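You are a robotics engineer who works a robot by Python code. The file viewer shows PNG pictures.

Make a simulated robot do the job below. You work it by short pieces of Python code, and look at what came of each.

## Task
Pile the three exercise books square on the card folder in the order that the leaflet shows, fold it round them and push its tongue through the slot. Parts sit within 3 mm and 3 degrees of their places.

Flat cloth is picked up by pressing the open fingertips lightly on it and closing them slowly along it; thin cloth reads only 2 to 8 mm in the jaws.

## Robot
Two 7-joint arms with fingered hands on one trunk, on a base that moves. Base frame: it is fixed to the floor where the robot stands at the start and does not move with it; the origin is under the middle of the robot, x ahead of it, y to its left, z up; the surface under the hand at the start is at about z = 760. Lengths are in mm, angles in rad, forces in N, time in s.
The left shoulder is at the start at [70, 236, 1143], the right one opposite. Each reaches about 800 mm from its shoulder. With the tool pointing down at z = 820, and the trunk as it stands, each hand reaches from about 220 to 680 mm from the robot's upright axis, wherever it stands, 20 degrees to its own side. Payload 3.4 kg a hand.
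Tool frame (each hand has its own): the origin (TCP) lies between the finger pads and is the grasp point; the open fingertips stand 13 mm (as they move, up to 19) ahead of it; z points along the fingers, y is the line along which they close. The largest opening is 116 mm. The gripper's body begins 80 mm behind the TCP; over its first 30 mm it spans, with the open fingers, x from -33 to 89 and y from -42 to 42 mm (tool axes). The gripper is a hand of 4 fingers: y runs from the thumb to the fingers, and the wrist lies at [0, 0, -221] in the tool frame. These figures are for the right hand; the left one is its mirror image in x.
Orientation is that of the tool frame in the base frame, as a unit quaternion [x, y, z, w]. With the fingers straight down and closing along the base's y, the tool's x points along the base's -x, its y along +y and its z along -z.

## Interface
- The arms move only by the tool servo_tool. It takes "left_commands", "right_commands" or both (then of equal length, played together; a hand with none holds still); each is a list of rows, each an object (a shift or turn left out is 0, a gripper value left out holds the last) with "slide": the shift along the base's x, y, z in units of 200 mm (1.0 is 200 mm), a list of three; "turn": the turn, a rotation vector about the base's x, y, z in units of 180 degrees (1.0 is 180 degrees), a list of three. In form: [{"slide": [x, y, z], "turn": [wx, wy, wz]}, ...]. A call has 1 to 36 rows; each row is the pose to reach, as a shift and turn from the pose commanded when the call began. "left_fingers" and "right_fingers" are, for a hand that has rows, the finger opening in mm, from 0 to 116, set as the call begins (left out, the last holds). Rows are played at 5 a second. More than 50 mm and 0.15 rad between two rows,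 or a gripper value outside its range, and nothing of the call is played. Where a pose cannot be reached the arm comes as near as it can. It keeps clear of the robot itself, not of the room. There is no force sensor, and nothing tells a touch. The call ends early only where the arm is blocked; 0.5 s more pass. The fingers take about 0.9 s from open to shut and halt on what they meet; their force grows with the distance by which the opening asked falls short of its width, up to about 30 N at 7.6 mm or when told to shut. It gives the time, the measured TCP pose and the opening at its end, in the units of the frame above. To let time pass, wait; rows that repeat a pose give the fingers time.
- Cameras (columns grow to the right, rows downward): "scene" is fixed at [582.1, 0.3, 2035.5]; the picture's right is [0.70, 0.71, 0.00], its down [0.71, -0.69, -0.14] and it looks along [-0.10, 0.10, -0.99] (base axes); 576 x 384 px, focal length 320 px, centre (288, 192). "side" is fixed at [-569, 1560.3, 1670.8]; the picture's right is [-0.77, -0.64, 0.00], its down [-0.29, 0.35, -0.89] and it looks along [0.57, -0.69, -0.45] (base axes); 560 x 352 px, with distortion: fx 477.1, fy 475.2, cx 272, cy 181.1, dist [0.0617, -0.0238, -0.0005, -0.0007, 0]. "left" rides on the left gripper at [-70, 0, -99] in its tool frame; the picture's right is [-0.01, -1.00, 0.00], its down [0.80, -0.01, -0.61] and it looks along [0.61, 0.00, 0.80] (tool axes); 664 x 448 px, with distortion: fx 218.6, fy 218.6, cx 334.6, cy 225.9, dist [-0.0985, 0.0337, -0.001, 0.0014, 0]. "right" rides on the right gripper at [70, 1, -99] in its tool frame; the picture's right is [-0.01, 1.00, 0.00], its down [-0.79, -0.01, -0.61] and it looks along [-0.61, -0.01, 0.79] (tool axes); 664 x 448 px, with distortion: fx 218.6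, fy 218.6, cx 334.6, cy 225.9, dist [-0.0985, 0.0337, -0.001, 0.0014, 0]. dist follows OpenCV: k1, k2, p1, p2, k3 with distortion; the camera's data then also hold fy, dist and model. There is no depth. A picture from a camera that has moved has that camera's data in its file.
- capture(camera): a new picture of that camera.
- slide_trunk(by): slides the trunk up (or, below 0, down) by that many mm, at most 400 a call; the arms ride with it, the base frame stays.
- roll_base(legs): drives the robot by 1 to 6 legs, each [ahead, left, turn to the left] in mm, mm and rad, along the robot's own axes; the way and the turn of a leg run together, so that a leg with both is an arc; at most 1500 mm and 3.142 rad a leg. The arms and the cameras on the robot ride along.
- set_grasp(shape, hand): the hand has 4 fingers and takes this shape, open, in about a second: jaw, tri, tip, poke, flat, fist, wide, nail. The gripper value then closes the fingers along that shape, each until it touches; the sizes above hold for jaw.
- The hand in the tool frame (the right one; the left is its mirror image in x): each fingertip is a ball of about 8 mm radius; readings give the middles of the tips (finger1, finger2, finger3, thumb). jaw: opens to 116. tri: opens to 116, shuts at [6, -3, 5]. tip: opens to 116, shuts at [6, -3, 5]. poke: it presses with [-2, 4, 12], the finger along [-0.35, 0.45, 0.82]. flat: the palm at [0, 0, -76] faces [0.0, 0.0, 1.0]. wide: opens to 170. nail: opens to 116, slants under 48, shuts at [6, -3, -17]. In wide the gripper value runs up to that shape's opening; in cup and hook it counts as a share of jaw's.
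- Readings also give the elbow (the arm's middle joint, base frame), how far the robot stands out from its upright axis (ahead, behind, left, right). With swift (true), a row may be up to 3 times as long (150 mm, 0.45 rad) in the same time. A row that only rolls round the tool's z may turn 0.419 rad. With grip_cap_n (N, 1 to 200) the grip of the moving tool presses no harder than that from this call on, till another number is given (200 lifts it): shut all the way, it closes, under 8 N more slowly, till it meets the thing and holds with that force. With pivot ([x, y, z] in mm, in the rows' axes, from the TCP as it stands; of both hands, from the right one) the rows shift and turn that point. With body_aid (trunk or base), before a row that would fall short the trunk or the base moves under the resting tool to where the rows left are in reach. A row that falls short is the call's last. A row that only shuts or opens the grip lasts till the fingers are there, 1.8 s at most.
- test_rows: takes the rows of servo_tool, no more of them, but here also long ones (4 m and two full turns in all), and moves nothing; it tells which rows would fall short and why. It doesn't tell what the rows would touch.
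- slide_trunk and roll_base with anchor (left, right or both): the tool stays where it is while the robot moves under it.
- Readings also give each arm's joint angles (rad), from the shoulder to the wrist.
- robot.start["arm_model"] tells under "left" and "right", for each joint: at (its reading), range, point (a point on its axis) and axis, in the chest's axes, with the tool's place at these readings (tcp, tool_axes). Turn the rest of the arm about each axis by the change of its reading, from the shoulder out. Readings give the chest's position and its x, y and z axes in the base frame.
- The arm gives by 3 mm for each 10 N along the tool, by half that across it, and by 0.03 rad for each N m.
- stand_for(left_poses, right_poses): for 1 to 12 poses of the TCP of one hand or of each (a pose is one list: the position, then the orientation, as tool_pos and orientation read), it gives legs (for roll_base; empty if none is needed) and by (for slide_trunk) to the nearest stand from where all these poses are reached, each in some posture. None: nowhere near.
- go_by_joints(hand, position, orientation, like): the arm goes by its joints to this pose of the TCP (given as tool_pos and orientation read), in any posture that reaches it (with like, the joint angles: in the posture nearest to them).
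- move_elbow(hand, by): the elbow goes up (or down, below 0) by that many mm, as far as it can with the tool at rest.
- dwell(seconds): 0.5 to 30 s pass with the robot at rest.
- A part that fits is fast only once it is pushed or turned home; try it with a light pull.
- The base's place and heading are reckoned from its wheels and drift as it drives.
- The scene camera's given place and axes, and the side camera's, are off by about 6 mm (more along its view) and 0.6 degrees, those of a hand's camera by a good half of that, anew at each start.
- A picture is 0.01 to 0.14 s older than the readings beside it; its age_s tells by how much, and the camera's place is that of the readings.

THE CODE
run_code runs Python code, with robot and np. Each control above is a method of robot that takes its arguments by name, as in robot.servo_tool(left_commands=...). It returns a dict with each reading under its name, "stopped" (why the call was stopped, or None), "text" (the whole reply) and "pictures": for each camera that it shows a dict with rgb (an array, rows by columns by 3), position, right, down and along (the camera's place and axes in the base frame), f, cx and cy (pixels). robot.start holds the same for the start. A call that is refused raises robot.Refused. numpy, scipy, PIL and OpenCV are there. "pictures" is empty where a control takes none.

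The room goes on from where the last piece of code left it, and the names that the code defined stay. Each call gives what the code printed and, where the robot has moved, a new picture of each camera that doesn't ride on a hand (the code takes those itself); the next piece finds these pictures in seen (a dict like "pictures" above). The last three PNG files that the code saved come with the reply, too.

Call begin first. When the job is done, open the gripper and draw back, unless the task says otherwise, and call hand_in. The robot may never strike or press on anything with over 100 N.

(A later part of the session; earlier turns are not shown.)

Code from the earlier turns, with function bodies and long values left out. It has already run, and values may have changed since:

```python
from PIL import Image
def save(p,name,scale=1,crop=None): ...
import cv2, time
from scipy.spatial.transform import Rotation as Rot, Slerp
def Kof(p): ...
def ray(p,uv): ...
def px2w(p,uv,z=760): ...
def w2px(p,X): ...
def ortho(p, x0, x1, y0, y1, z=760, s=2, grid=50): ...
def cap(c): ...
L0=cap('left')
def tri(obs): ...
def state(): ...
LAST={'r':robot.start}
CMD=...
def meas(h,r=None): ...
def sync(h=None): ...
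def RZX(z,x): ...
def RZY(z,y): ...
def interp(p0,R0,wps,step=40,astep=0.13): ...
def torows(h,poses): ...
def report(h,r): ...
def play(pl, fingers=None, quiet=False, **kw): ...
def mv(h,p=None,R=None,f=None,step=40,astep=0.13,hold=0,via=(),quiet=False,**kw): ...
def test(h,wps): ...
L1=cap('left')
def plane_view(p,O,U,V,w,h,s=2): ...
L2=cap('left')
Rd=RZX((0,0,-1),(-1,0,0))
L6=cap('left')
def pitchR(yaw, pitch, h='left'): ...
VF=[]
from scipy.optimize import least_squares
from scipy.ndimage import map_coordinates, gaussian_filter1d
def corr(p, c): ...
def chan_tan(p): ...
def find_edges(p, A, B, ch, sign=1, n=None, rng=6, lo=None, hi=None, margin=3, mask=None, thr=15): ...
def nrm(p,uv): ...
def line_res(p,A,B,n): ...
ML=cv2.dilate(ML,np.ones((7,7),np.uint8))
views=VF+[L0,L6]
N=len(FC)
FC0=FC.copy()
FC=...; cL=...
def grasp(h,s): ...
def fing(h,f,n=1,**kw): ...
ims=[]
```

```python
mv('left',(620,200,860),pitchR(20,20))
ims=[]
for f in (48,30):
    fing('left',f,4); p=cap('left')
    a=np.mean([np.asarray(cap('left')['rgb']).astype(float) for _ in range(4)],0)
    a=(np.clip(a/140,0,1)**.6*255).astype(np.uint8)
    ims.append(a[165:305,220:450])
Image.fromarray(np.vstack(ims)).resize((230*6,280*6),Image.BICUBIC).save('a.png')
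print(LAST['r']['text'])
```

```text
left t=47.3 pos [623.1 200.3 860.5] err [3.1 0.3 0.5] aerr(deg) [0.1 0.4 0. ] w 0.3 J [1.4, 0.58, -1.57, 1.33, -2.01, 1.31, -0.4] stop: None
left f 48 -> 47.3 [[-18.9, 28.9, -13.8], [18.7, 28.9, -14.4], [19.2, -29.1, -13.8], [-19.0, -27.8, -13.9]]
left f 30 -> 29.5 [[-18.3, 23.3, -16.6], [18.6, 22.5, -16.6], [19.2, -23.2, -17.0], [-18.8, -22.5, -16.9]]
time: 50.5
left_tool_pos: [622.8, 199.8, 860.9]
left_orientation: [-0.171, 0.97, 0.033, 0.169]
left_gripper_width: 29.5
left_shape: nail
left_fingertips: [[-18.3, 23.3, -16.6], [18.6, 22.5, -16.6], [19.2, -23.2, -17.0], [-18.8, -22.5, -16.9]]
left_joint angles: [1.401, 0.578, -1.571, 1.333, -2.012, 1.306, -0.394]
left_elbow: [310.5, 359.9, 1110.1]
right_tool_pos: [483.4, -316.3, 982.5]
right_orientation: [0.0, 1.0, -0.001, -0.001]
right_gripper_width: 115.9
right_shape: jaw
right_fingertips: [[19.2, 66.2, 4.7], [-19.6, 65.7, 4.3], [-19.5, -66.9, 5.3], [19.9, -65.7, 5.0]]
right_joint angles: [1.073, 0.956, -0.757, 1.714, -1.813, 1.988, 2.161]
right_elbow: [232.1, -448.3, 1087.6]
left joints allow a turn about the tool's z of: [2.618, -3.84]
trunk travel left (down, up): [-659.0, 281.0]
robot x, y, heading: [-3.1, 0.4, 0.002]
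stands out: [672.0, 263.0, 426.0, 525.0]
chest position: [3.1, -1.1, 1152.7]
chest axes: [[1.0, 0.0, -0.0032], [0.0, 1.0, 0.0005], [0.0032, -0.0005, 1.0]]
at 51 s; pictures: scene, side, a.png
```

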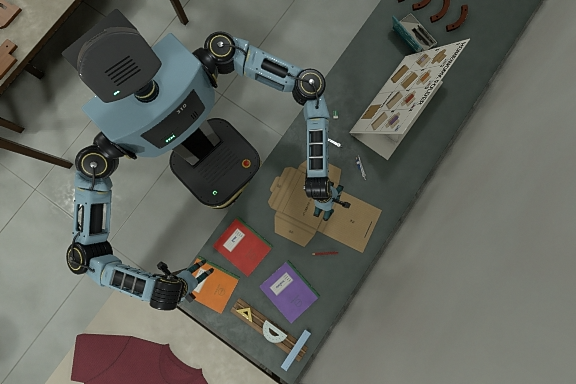

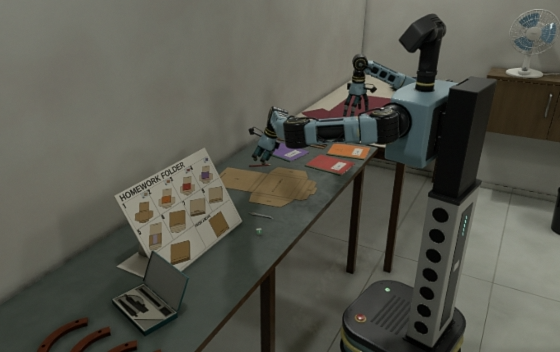

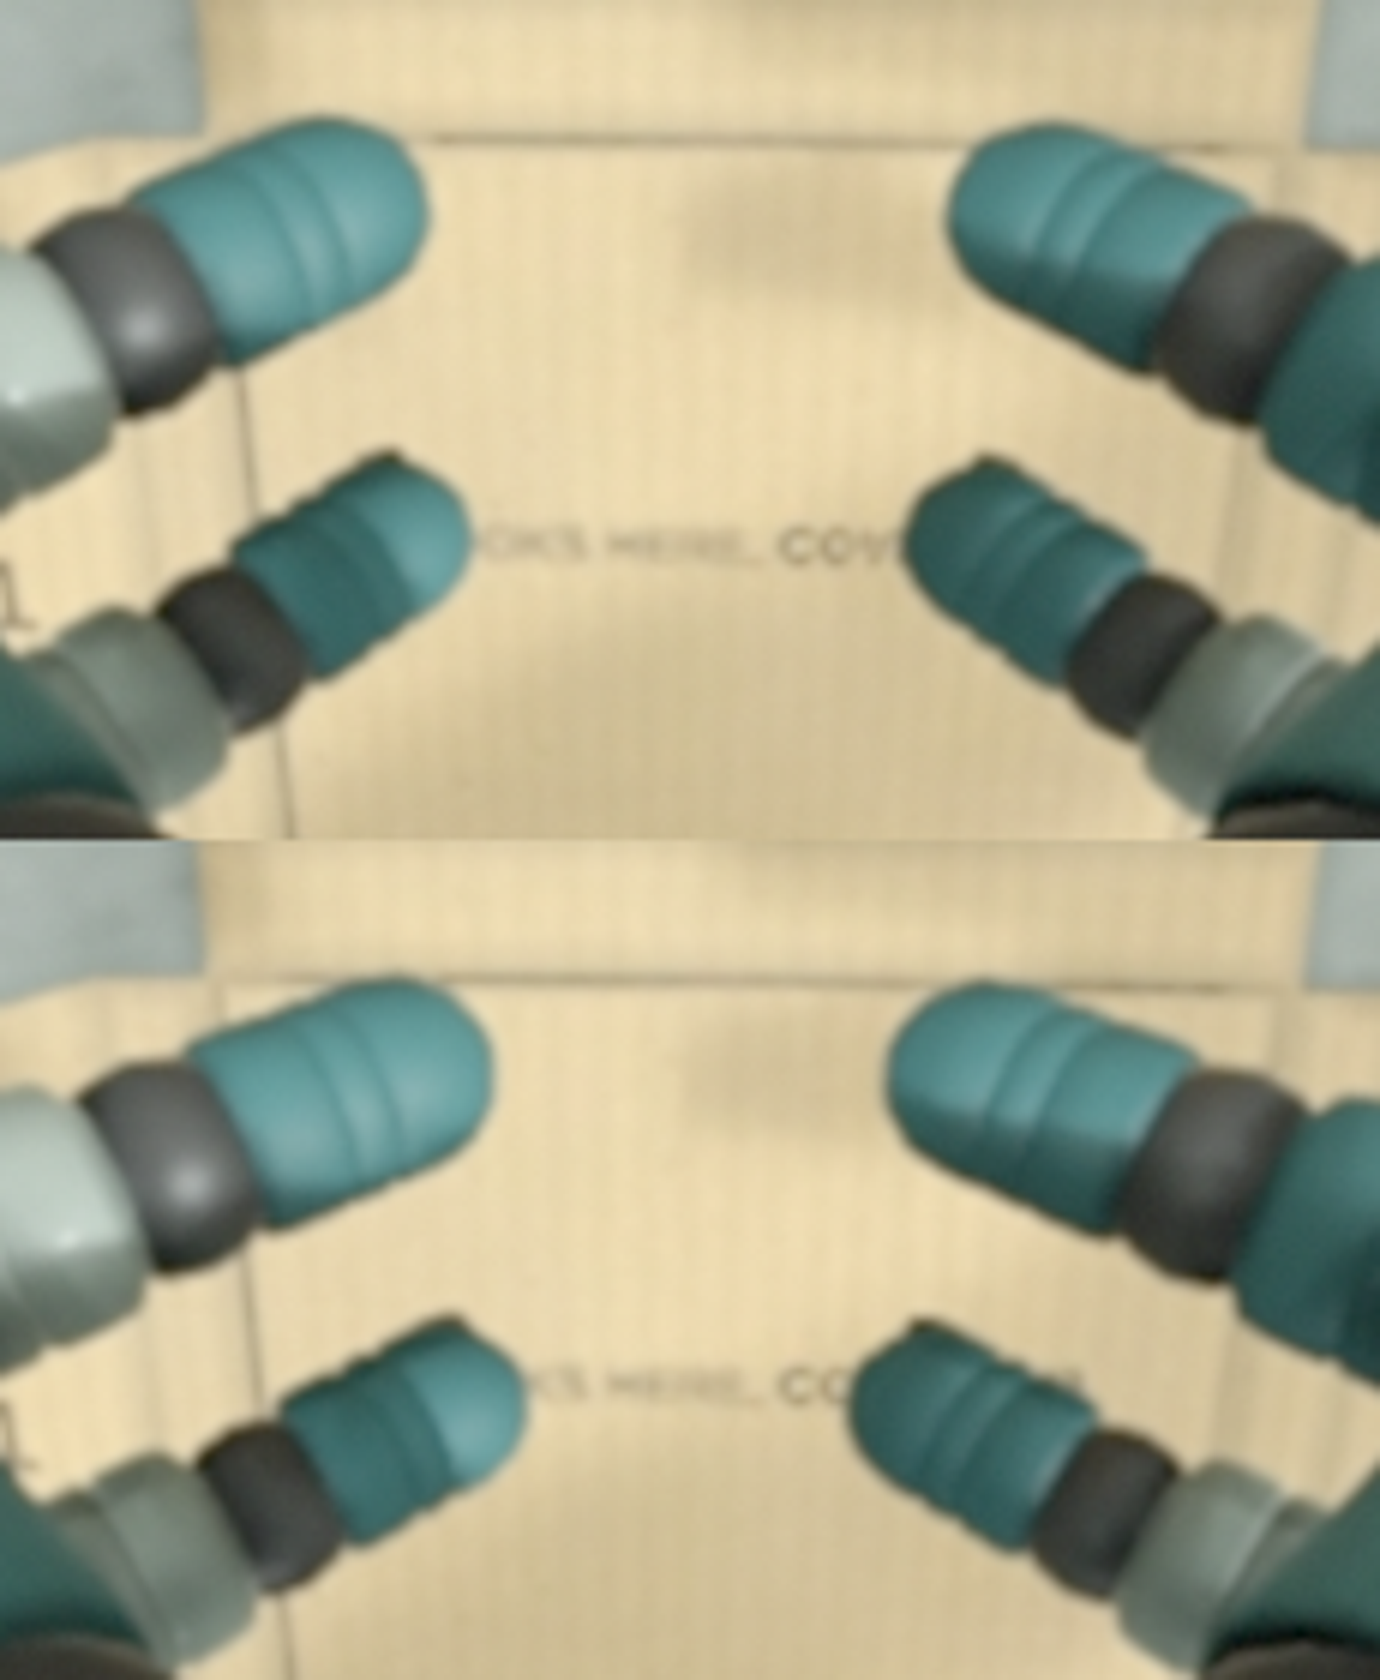

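```python
sync()
mv('left',(480,200,980),pitchR(90,0),via=[((560,200,960),pitchR(20,0))],f=40)
mv('right',(460,-300,1000),pitchR(90,0)); mv('right',None,pitchR(180,0)); 
test('right',[((460,-300,1000),pitchR(225,0)),((460,-250,1000),pitchR(270,0)),((470,-100,950),RZX((0,.7,-.7),(0,1,1))),((480,75,900),RZX((0,1,0),(0,0,1)))])
```

```text
left t=53.7 pos [477.6 202.  978.8] err [-2.4  2.  -1.2] aerr(deg) [-0.  -0.   0.2] w 39.7 J [1.54, 0.85, -1.39, 1.78, -1.56, 1.73, 0.93] stop: None
right t=57.7 pos [ 458.1 -298.7 1000.2] err [-1.9  1.3  0.2] aerr(deg) [-0.2  0.2  0.2] w 115.9 J [1.29, 1.08, -1.02, 1.83, -1.63, 1.9, 0.71] stop: None
right t=60.9 pos [ 458.4 -299.   999.9] err [-1.6  1.  -0.1] aerr(deg) [0.  0.2 0.2] w 115.9 J [1.29, 1.08, -1.02, 1.83, -1.63, 1.9, -0.86] stop: None
right hand would fall short: row 4 (row 4: joint 7 at its end (1 is at the shoulder); short by 6.0 mm and 0.035 rad; another posture of the arm reaches the last pose; with body_aid the robot looks for a place from which the rows are in reach)
right fingertips at the last pose, as now bent (base frame): [[546.0, 81.0, 919.0], [546.0, 81.0, 881.0], [414.0, 81.0, 881.0], [414.0, 81.0, 919.0]]
at 61 s; pictures: scene, side
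```

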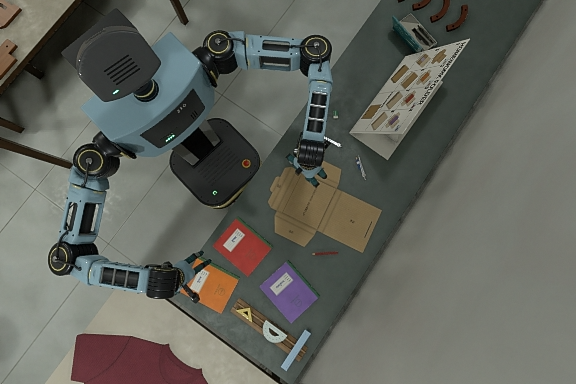

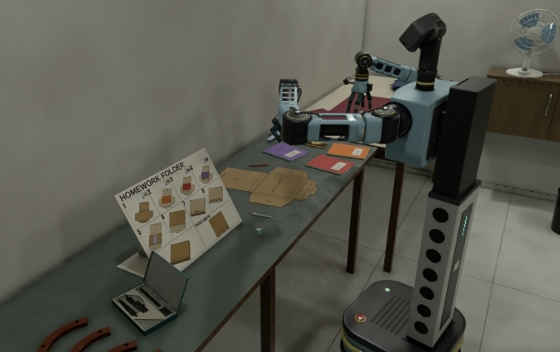

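```python
sync()
Rr=RZX((0,.87,-.5),(0,.5,.87)); Rq=RZX((0,-.5,-.87),(0,-.87,.5))
mv('right',(480,37,892),Rr,via=[((460,-300,1000),pitchR(225,0)),((460,-250,1000),pitchR(270,0)),((470,-100,930),RZX((0,.7,-.7),(0,1,1)))],hold=1)
mv('left',(480,60,960),Rq,via=[((480,130,1030),Rq)],step=25,hold=1)
ims=[]
for f in (48,30):
    fing('left',f,4); p=cap('right')
    a=np.mean([np.asarray(cap('right')['rgb']).astype(float) for _ in range(4)],0)
    a=(np.clip(a/160,0,1)**.6*255).astype(np.uint8)
    ims.append(a[0:140,200:470])
save(p,'b.png',2)
Image.fromarray(np.vstack(ims)).resize((270*5,280*5),Image.BICUBIC).save('a.png')
```

```text
right t=66.6 pos [483.4  37.4 892.4] err [3.4 0.4 0.4] aerr(deg) [ 0.3  0.3 -0. ] w 115.9 J [0.83, 0.57, -1.05, 1.59, -1.34, 0.91, -2.59] stop: None
left t=69.4 pos [479.6  60.8 960.1] err [-0.4  0.8  0.1] aerr(deg) [ 0.1 -0.2  0.1] w 39.7 J [1.36, 0.76, -1.32, 1.77, -1.41, 1.27, 0.96] stop: None
left f 48 -> 47.2 [[-19.5, 28.0, -14.0], [19.6, 28.8, -14.0], [19.5, -28.1, -14.0], [-18.5, -28.6, -14.1]]
left f 30 -> 30.0 [[-19.4, 23.6, -17.7], [18.7, 23.0, -18.0], [19.0, -23.1, -18.4], [-19.4, -22.9, -16.4]]
at 72 s; pictures: scene, side, b.png, a.png
```

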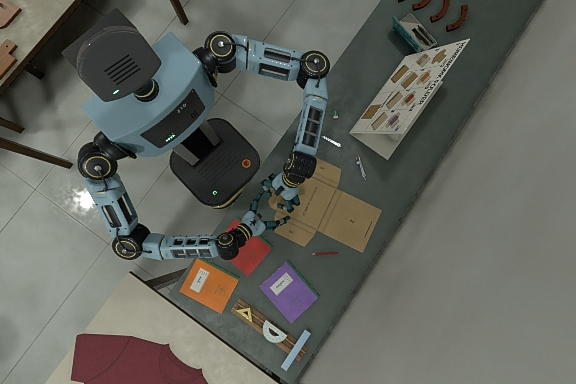

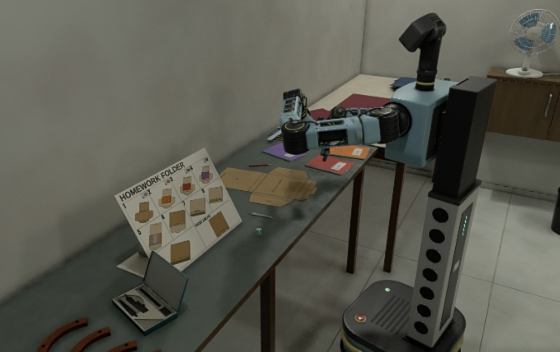

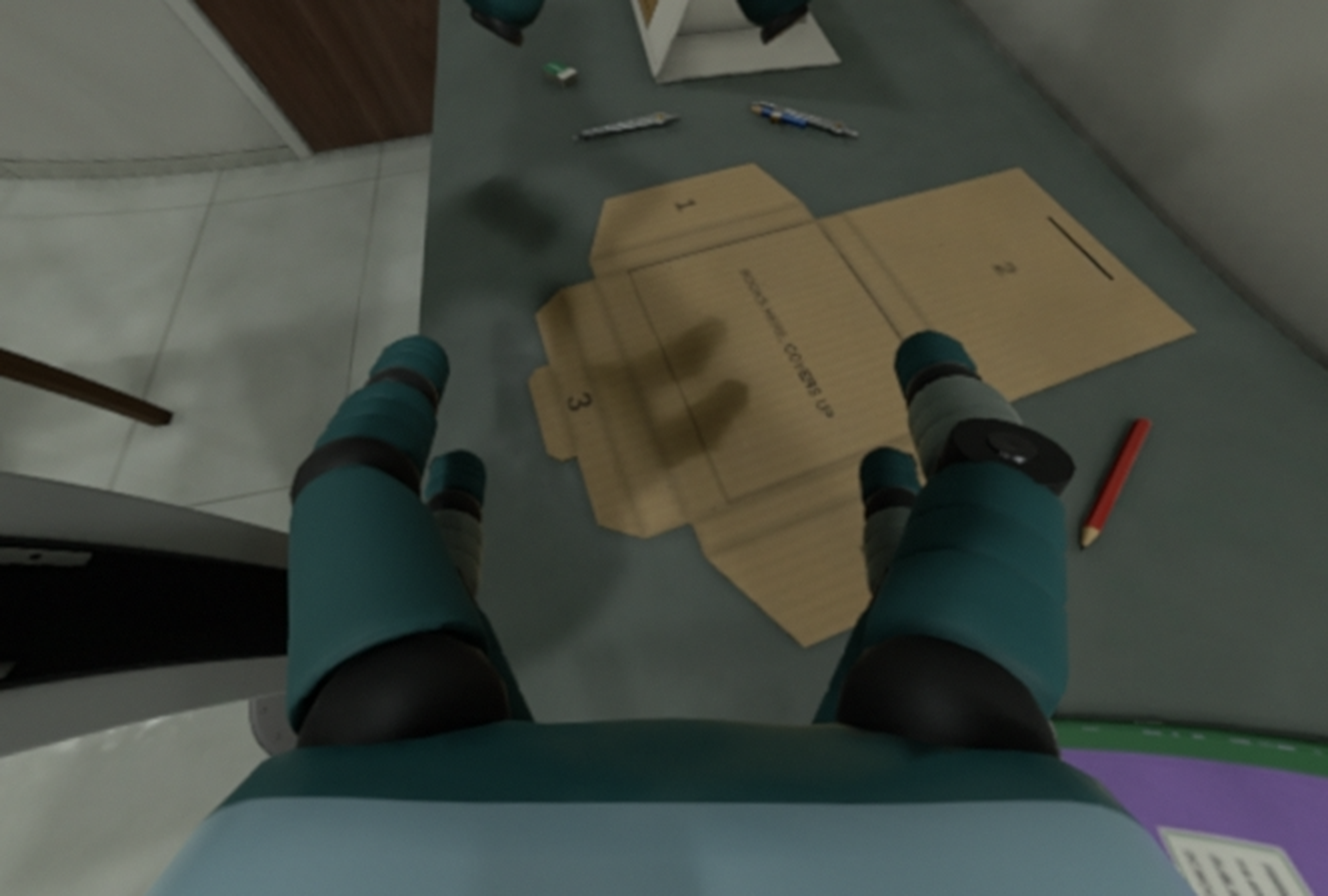

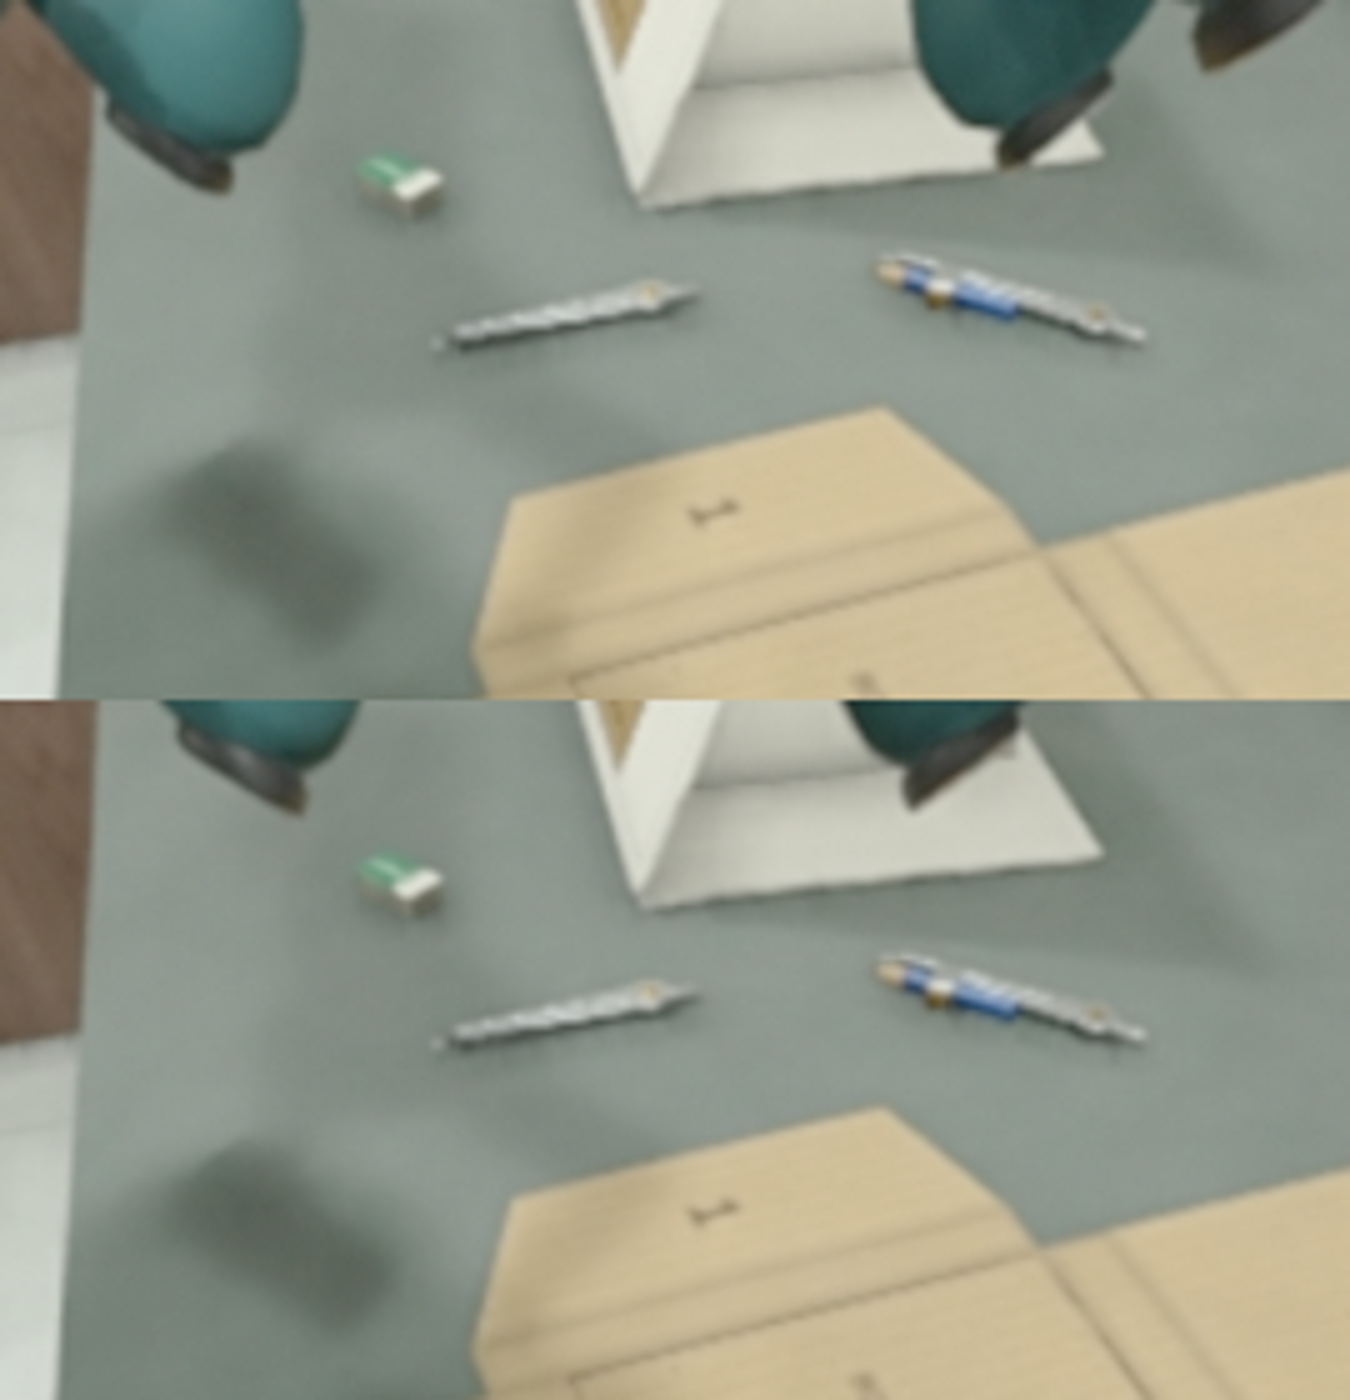

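```python
mv('left',CMD['left'][0]+22*Rq.apply([0,0,1]),None,step=15,hold=1)
def gam(a,m=160,g=.6): return (np.clip(np.asarray(a,float)/m,0,1)**g*255).astype(np.uint8)
def avgcap(c,n=3):
    ps=[cap(c) for _ in range(n)]; p=dict(ps[-1]); p['rgb']=np.mean([np.asarray(q['rgb']).astype(float) for q in ps],0).astype(np.uint8); return p
def profile(p,h='left',x=19):
    P,R=meas(h); s=8
    im=plane_view(p,P+R.apply([x,-80,-35]),R.apply([0,1,0]),R.apply([0,0,1]),160,55,s); im=gam(im); ov=im.copy()
    for y in range(-80,81,10): cv2.line(ov,((y+80)*s,0),((y+80)*s,55*s),(255,255,255),1); cv2.putText(im,str(y),((y+80)*s,12),0,.45,(255,0,0),1)
    for z in range(-30,21,10): cv2.line(ov,(0,(z+35)*s),(160*s,(z+35)*s),(255,255,255),1); cv2.putText(im,str(z),(0,(z+35)*s),0,.45,(255,0,0),1)
    im=cv2.addWeighted(im,.8,ov,.2,0)
    for t in LAST['r'][h+'_fingertips']:
        if t[0]*x>0: cv2.circle(im,(int((t[1]+80)*s),int((t[2]+35)*s)),8*s,(255,255,0),1)
    return im
ims=[]
for f in (30,48,90):
    fing('left',f,4); ims.append(profile(avgcap('right')))
Image.fromarray(np.vstack(ims)).save('a.png')
```

```text
left t=73.0 pos [477.9  50.  942.4] err [-2.1  1.   1.5] aerr(deg) [ 0.1 -0.2  0.1] w 30.0 J [1.34, 0.73, -1.34, 1.76, -1.45, 1.24, 0.96] stop: None
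left f 30 -> 30.0 [[-19.4, 23.6, -17.7], [18.7, 23.0, -18.0], [19.0, -23.1, -18.4], [-19.4, -22.9, -16.4]]
left f 48 -> 47.8 [[-19.0, 29.1, -13.1], [19.2, 28.5, -12.4], [19.0, -29.3, -13.0], [-19.3, -29.6, -13.7]]
left f 90 -> 89.2 [[-19.1, 52.1, 5.2], [18.8, 53.3, 5.2], [18.6, -53.8, 5.6], [-18.2, -52.9, 4.4]]
at 77 s; pictures: scene, side, a.png
```

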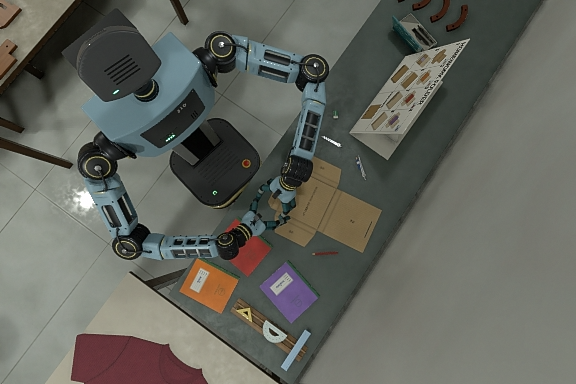

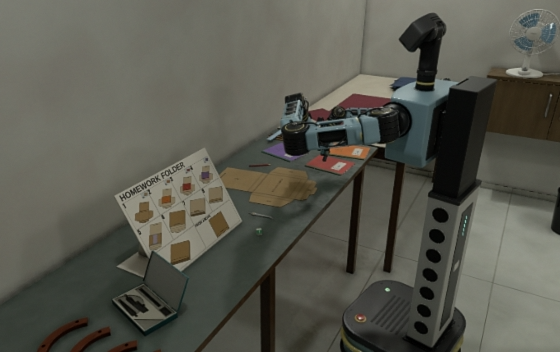

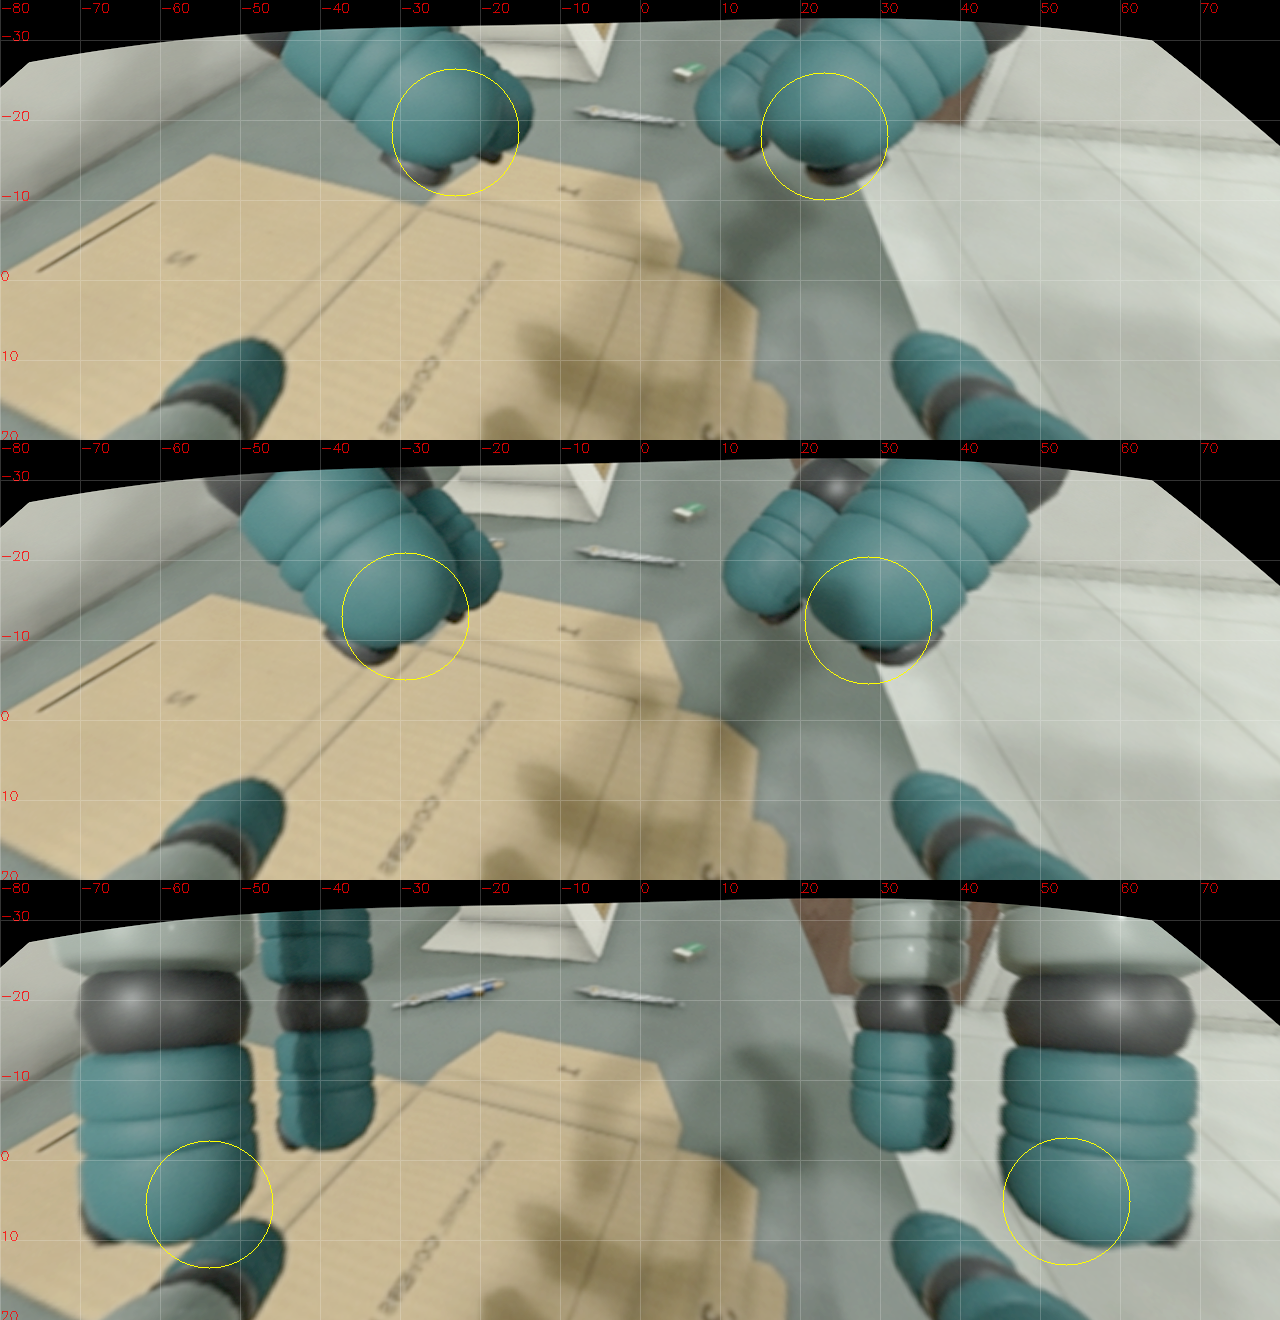

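```python
mv('left',(430,260,1000),pitchR(20,0),via=[((480,130,1030),Rq)],f=116)
mv('right',(430,-260,1000),pitchR(180,0),via=[((470,-100,940),RZX((0,.7,-.7),(0,1,1))),((460,-250,1000),pitchR(270,0)),((450,-260,1000),pitchR(225,0))])
grasp('left','jaw')
r=robot.roll_base(legs=[[0,0,0.26]]); LAST['r']=r; print(r['text'][:200])
r=robot.roll_base(legs=[[130,-40,0]]); LAST['r']=r; print(r['text']); sync()
```

```text
left t=81.1 pos [ 428.6  260.3 1001.2] err [-1.4  0.3  1.2] aerr(deg) [-0.1  0.1  0. ] w 115.7 J [1.47, 1.11, -1.23, 1.99, -1.51, 1.81, -0.34] stop: None
right t=86.7 pos [ 431.8 -259.6 1000.1] err [1.8 0.4 0.1] aerr(deg) [-0.  -0.1 -0.2] w 115.9 J [1.34, 1.08, -1.08, 1.98, -1.57, 1.87, -0.68] stop: None
left jaw 115.7 [[-19.1, 66.1, 5.2], [18.6, 66.0, 4.9], [18.0, -65.4, 4.9], [-17.8, -65.4, 5.3]]
time: 89.0
left_tool_pos: [349.5, 359.9, 1001.6]
left_orientation: [-0.298, 0.954, -0.002, -0.002]
left_gripper_width: 115.7
left_shape: jaw
left_fingertips: [[-19.1, 66.1, 5.2], [18.6, 66.0, 4.9], [1
time: 91.1
left_tool_pos: [482.7, 355.2, 1000.6]
left_orientation: [-0.298, 0.954, -0.001, -0.001]
left_gripper_width: 115.7
left_shape: jaw
left_fingertips: [[-19.1, 66.1, 5.2], [18.6, 66.0, 4.9], [18.0, -65.4, 4.9], [-17.8, -65.4, 5.3]]
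left_joint angles: [1.47, 1.107, -1.232, 1.986, -1.51, 1.813, -0.342]
left_elbow: [223.9, 501.9, 1146.1]
right_tool_pos: [616.5, -146.6, 1000.4]
right_orientation: [0.992, 0.125, 0.001, 0.001]
right_gripper_width: 115.9
right_shape: jaw
right_fingertips: [[19.2, 66.2, 4.7], [-19.6, 65.7, 4.3], [-19.5, -66.9, 5.3], [19.9, -65.7, 5.0]]
right_joint angles: [1.337, 1.075, -1.082, 1.983, -1.564, 1.871, -0.686]
right_elbow: [463.9, -398.2, 1131.1]
trunk travel left (down, up): [-660.0, 280.0]
robot x, y, heading: [134.3, -5.9, 0.253]
stands out: [526.0, 263.0, 539.0, 537.0]
chest position: [136.6, -4.3, 1153.7]
chest axes: [[0.9674, 0.2532, -0.002], [-0.2532, 0.9674, -0.0001], [0.0019, 0.0006, 1.0]]
at 91 s; pictures: scene, side
```

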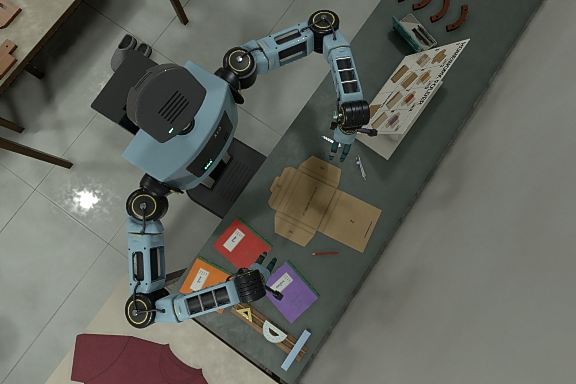

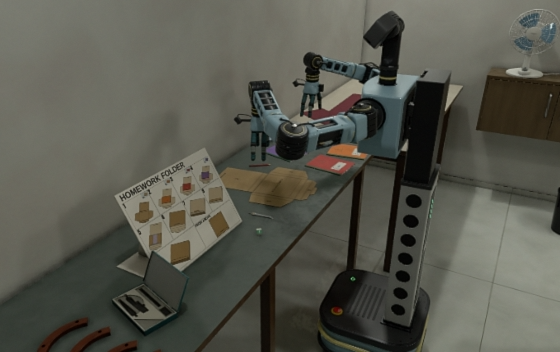

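```python
def RH(h,yaw,pitch=0,roll=0):
    B=Rd if h=='left' else Rot.from_euler('z',180,degrees=True)*Rd
    return Rot.from_euler('z',yaw,degrees=True)*Rot.from_euler('y',-pitch,degrees=True)*Rot.from_euler('x',roll,degrees=True)*B
mv('left',(400,400,1050),RH('left',30))
VB=[];VR=[]
for p,R in [((730,-130,900),RH('right',0,25)),((600,-140,960),RH('right',0,25)),((520,-150,870),RH('right',0,20)),((540,-310,870),RH('right',15,20)),((520,-250,900),RH('right',-70,20)),((520,-130,900),RH('right',80,25))]:
    mv('right',p,R,hold=1); VB.append(cap('right'))
for p,R in [((560,150,930),RH('right',100,25)),((620,180,930),RH('right',20,25)),((500,130,860),RH('right',20,15)),((560,100,900),RH('right',-60,15))]:
    mv('right',p,R,hold=1); VR.append(cap('right'))
save(VB[0],'a.png',2); save(VB[3],'b.png',2); Image.fromarray(ortho(VB[1],350,860,-450,50,z=768,s=2)).save('o.png')
```

```text
left t=92.4 pos [ 401.6  399.7 1046.9] err [ 1.6 -0.3 -3.1] aerr(deg) [ 0.3 -0.1  0. ] w 115.7 J [1.52, 1.43, -1.11, 2.17, -1.34, 1.91, -0.53] stop: None
right t=94.5 pos [ 732.8 -132.6  900. ] err [ 2.8 -2.6  0. ] aerr(deg) [0.  0.3 0.4] w 115.9 J [1.14, 1.01, -1.22, 1.87, -2.17, 1.41, -0.48] stop: None
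right t=96.0 pos [ 602.5 -141.7  957. ] err [ 2.5 -1.7 -3. ] aerr(deg) [0.1 0.  0.2] w 115.9 J [1.16, 1.27, -1.12, 2.44, -2.04, 1.61, -0.22] stop: None
right t=97.0 pos [ 574.2 -146.5  927. ] err [54.2  3.5 57. ] aerr(deg) [-0.2 -3.   0.2] w 115.9 J [1.08, 1.32, -1.17, 2.51, -2.1, 1.56, -0.16] stop: None
right t=99.4 pos [ 593.8 -303.6  925. ] err [53.8  6.4 55. ] aerr(deg) [ 0.7 -3.3 -0. ] w 115.9 J [1.06, 2.0, -1.24, 2.38, -1.72, 0.96, -1.08] stop: None
right t=102.9 pos [ 573.7 -242.   956.6] err [53.7  8.  56.6] aerr(deg) [-3.1 -1.   0.2] w 115.9 J [1.18, 1.29, -1.12, 2.31, -1.87, 2.0, 0.83] stop: None
right t=104.8 pos [ 577.4 -206.3  956.2] err [ 57.4 -76.3  56.2] aerr(deg) [   0.4    1.8 -106.1] w 115.9 J [1.15, 1.43, -1.1, 2.51, -1.98, 1.7, 0.17] stop: None
right t=107.0 pos [616.7  73.6 985.8] err [ 56.7 -76.4  55.8] aerr(deg) [  -0.2    1.7 -106.3] w 115.9 J [1.54, 0.39, -1.43, 1.84, -1.98, 1.77, 0.18] stop: None
right t=110.1 pos [676.3 104.4 986.5] err [ 56.3 -75.6  56.5] aerr(deg) [   1.7    0.2 -106.1] w 115.9 J [1.7, -0.27, -1.74, 0.51, -1.6, 1.9, 0.92] stop: None
right t=111.8 pos [556.9  51.2 913. ] err [ 56.9 -78.8  53. ] aerr(deg) [ -15.7   -6.1 -105.2] w 115.9 J [1.73, 0.08, -1.9, 1.37, -1.27, 1.78, 1.39] stop: None
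right t=114.7 pos [618.1  23.1 956.5] err [ 58.1 -76.9  56.5] aerr(deg) [  -9.1   14.2 -105.1] w 115.9 J [1.73, 0.38, -1.84, 1.16, -0.93, 1.69, 2.3] stop: None
at 115 s; pictures: scene, side, a.png, b.png, o.png
```

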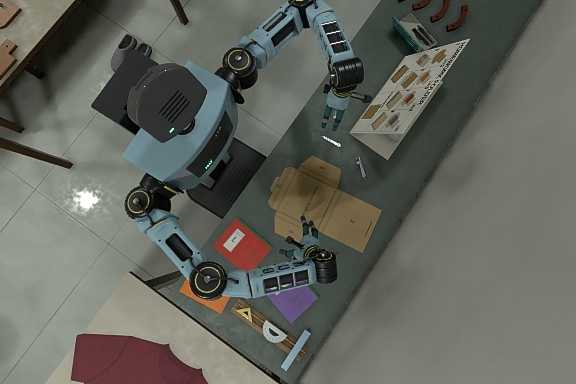

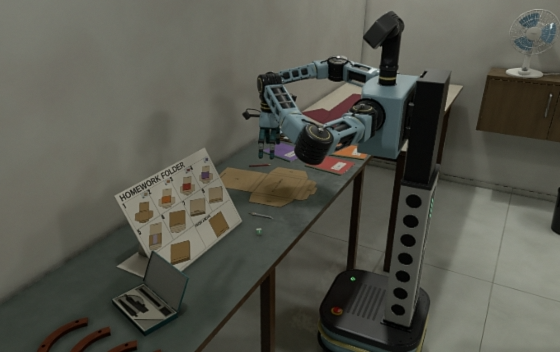

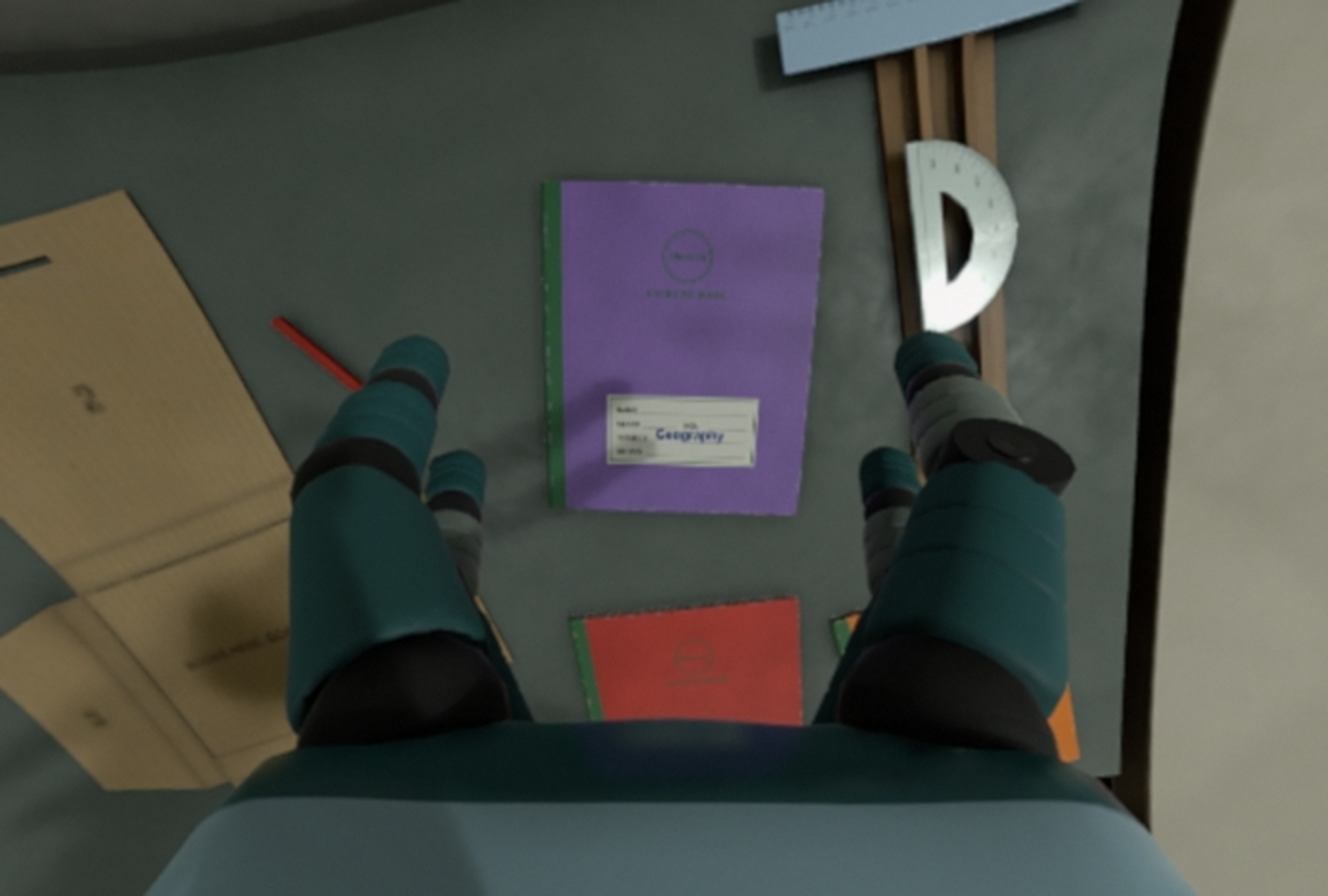

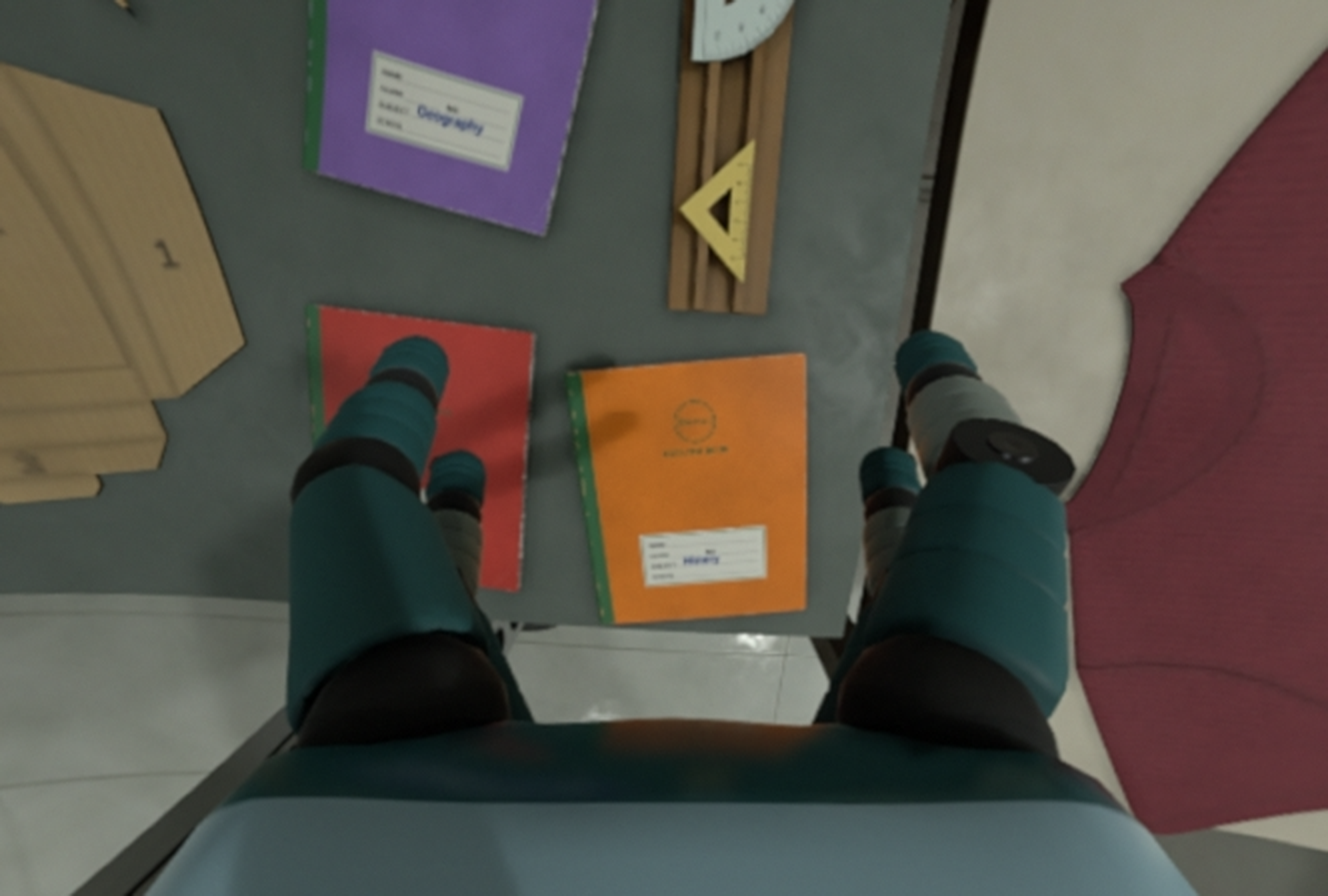

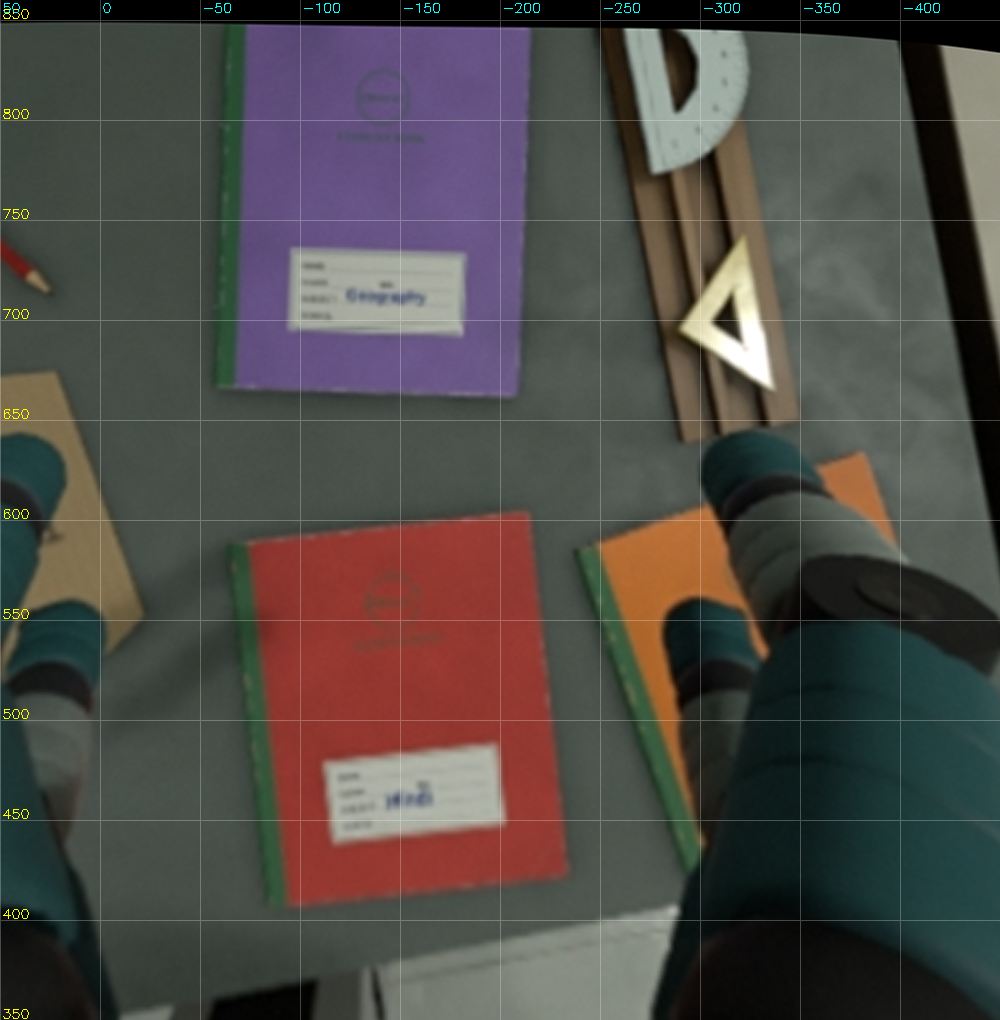

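```python
STD=set(robot.start.keys())
def play(pl,fingers=None,quiet=False,tol=9,pre=True,**kw):
    n=max(len(v) for v in pl.values())
    pl={h:v+[v[-1]]*(n-len(v)) for h,v in pl.items()}
    for i in range(0,n,36):
        a=dict(kw)
        for h,v in pl.items():
            a[h+'_commands']=torows(h,v[i:i+36])
        if pre:
            t=robot.test_rows(**{k:v for k,v in a.items() if k.endswith('_commands')})['text']
            if 'every row is in reach' not in t:
                print('PRETEST:',t); raise RuntimeError('out of reach')
        for h in pl:
            if fingers and fingers.get(h) is not None: a[h+'_fingers']=fingers[h]
        r=robot.servo_tool(**a); LAST['r']=r
        for h,v in pl.items(): CMD[h]=v[i:i+36][-1]
        extra={k:v for k,v in r.items() if k not in STD and 'joints allow' not in k}
        if extra: print('extra',extra)
        bad=any(np.linalg.norm(meas(h)[0]-CMD[h][0])>tol or (meas(h)[1]*CMD[h][1].inv()).magnitude()>0.06 for h in pl)
        if r['stopped'] or bad:
            print('!!',r['stopped'],r['text'][:300])
            for h in pl: report(h,r); sync(h)
            raise RuntimeError('stopped')
    if not quiet:
        for h in pl: report(h,r)
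    return r
sync()
print(LAST['r']['text'])
mv('right',(600,0,980),RH('right',-80,10))
for p,R in [((560,130,930),RH('right',-60,20)),((620,160,930),RH('right',20,25)),((570,150,860),RH('right',20,15)),((540,200,920),RH('right',80,25))]:
    mv('right',p,R,hold=1); VR.append(cap('right'))
```

```text
time: 114.7
left_tool_pos: [399.7, 401.0, 1047.5]
left_orientation: [-0.259, 0.966, 0.001, 0.0]
left_gripper_width: 115.7
left_shape: jaw
left_fingertips: [[-19.1, 66.1, 5.2], [18.6, 66.0, 4.9], [18.0, -65.4, 4.9], [-17.8, -65.4, 5.3]]
left_joint angles: [1.557, 1.431, -1.152, 2.168, -1.339, 1.904, -0.529]
left_elbow: [137.8, 517.1, 1164.8]
right_tool_pos: [618.1, 23.1, 956.5]
right_orientation: [-0.13, 0.961, 0.042, -0.24]
right_gripper_width: 115.9
right_shape: jaw
right_fingertips: [[19.2, 66.2, 4.7], [-19.6, 65.7, 4.3], [-19.5, -66.9, 5.3], [19.9, -65.7, 5.0]]
right_joint angles: [1.73, 0.379, -1.843, 1.164, -0.927, 1.686, 2.304]
right_elbow: [535.0, -221.4, 1185.1]
right joints allow a turn about the tool's z of: [0.873, -5.411]
trunk travel left (down, up): [-660.0, 280.0]
robot x, y, heading: [134.3, -5.9, 0.253]
stands out: [635.0, 263.0, 572.0, 384.0]
chest position: [136.1, -3.0, 1153.5]
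chest axes: [[0.9674, 0.2532, -0.0027], [-0.2532, 0.9674, -0.001], [0.0023, 0.0017, 1.0]]
right t=117.5 pos [597.4   0.7 979.7] err [-2.6  0.7 -0.3] aerr(deg) [-0.1  0.2  0.2] w 115.9 J [1.88, 0.51, -1.79, 1.74, -1.36, 1.63, 1.26] stop: None
right t=119.1 pos [556.3 130.2 930.7] err [-3.7  0.2  0.7] aerr(deg) [0.1 0.4 0. ] w 115.9 J [1.78, -0.06, -1.83, 1.38, -1.46, 1.66, 1.12] stop: None
right t=122.5 pos [619.4 159.2 929.6] err [-0.6 -0.8 -0.4] aerr(deg) [-0.2  0.3  0.2] w 115.9 J [1.82, 0.18, -1.9, 1.65, -1.79, 1.2, -0.12] stop: None
right t=123.7 pos [568.  150.  862.2] err [-2.   0.   2.2] aerr(deg) [-0.2 -0.1  0.2] w 115.9 J [1.7, 0.14, -1.94, 1.66, -1.75, 1.18, -0.09] stop: None
right t=126.2 pos [538.3 201.1 919.9] err [-1.7  1.1 -0.1] aerr(deg) [-0.3  0.1  0.3] w 115.9 J [1.72, 0.26, -1.82, 1.75, -1.63, 0.93, -1.19] stop: None
at 126 s; pictures: scene, side
```

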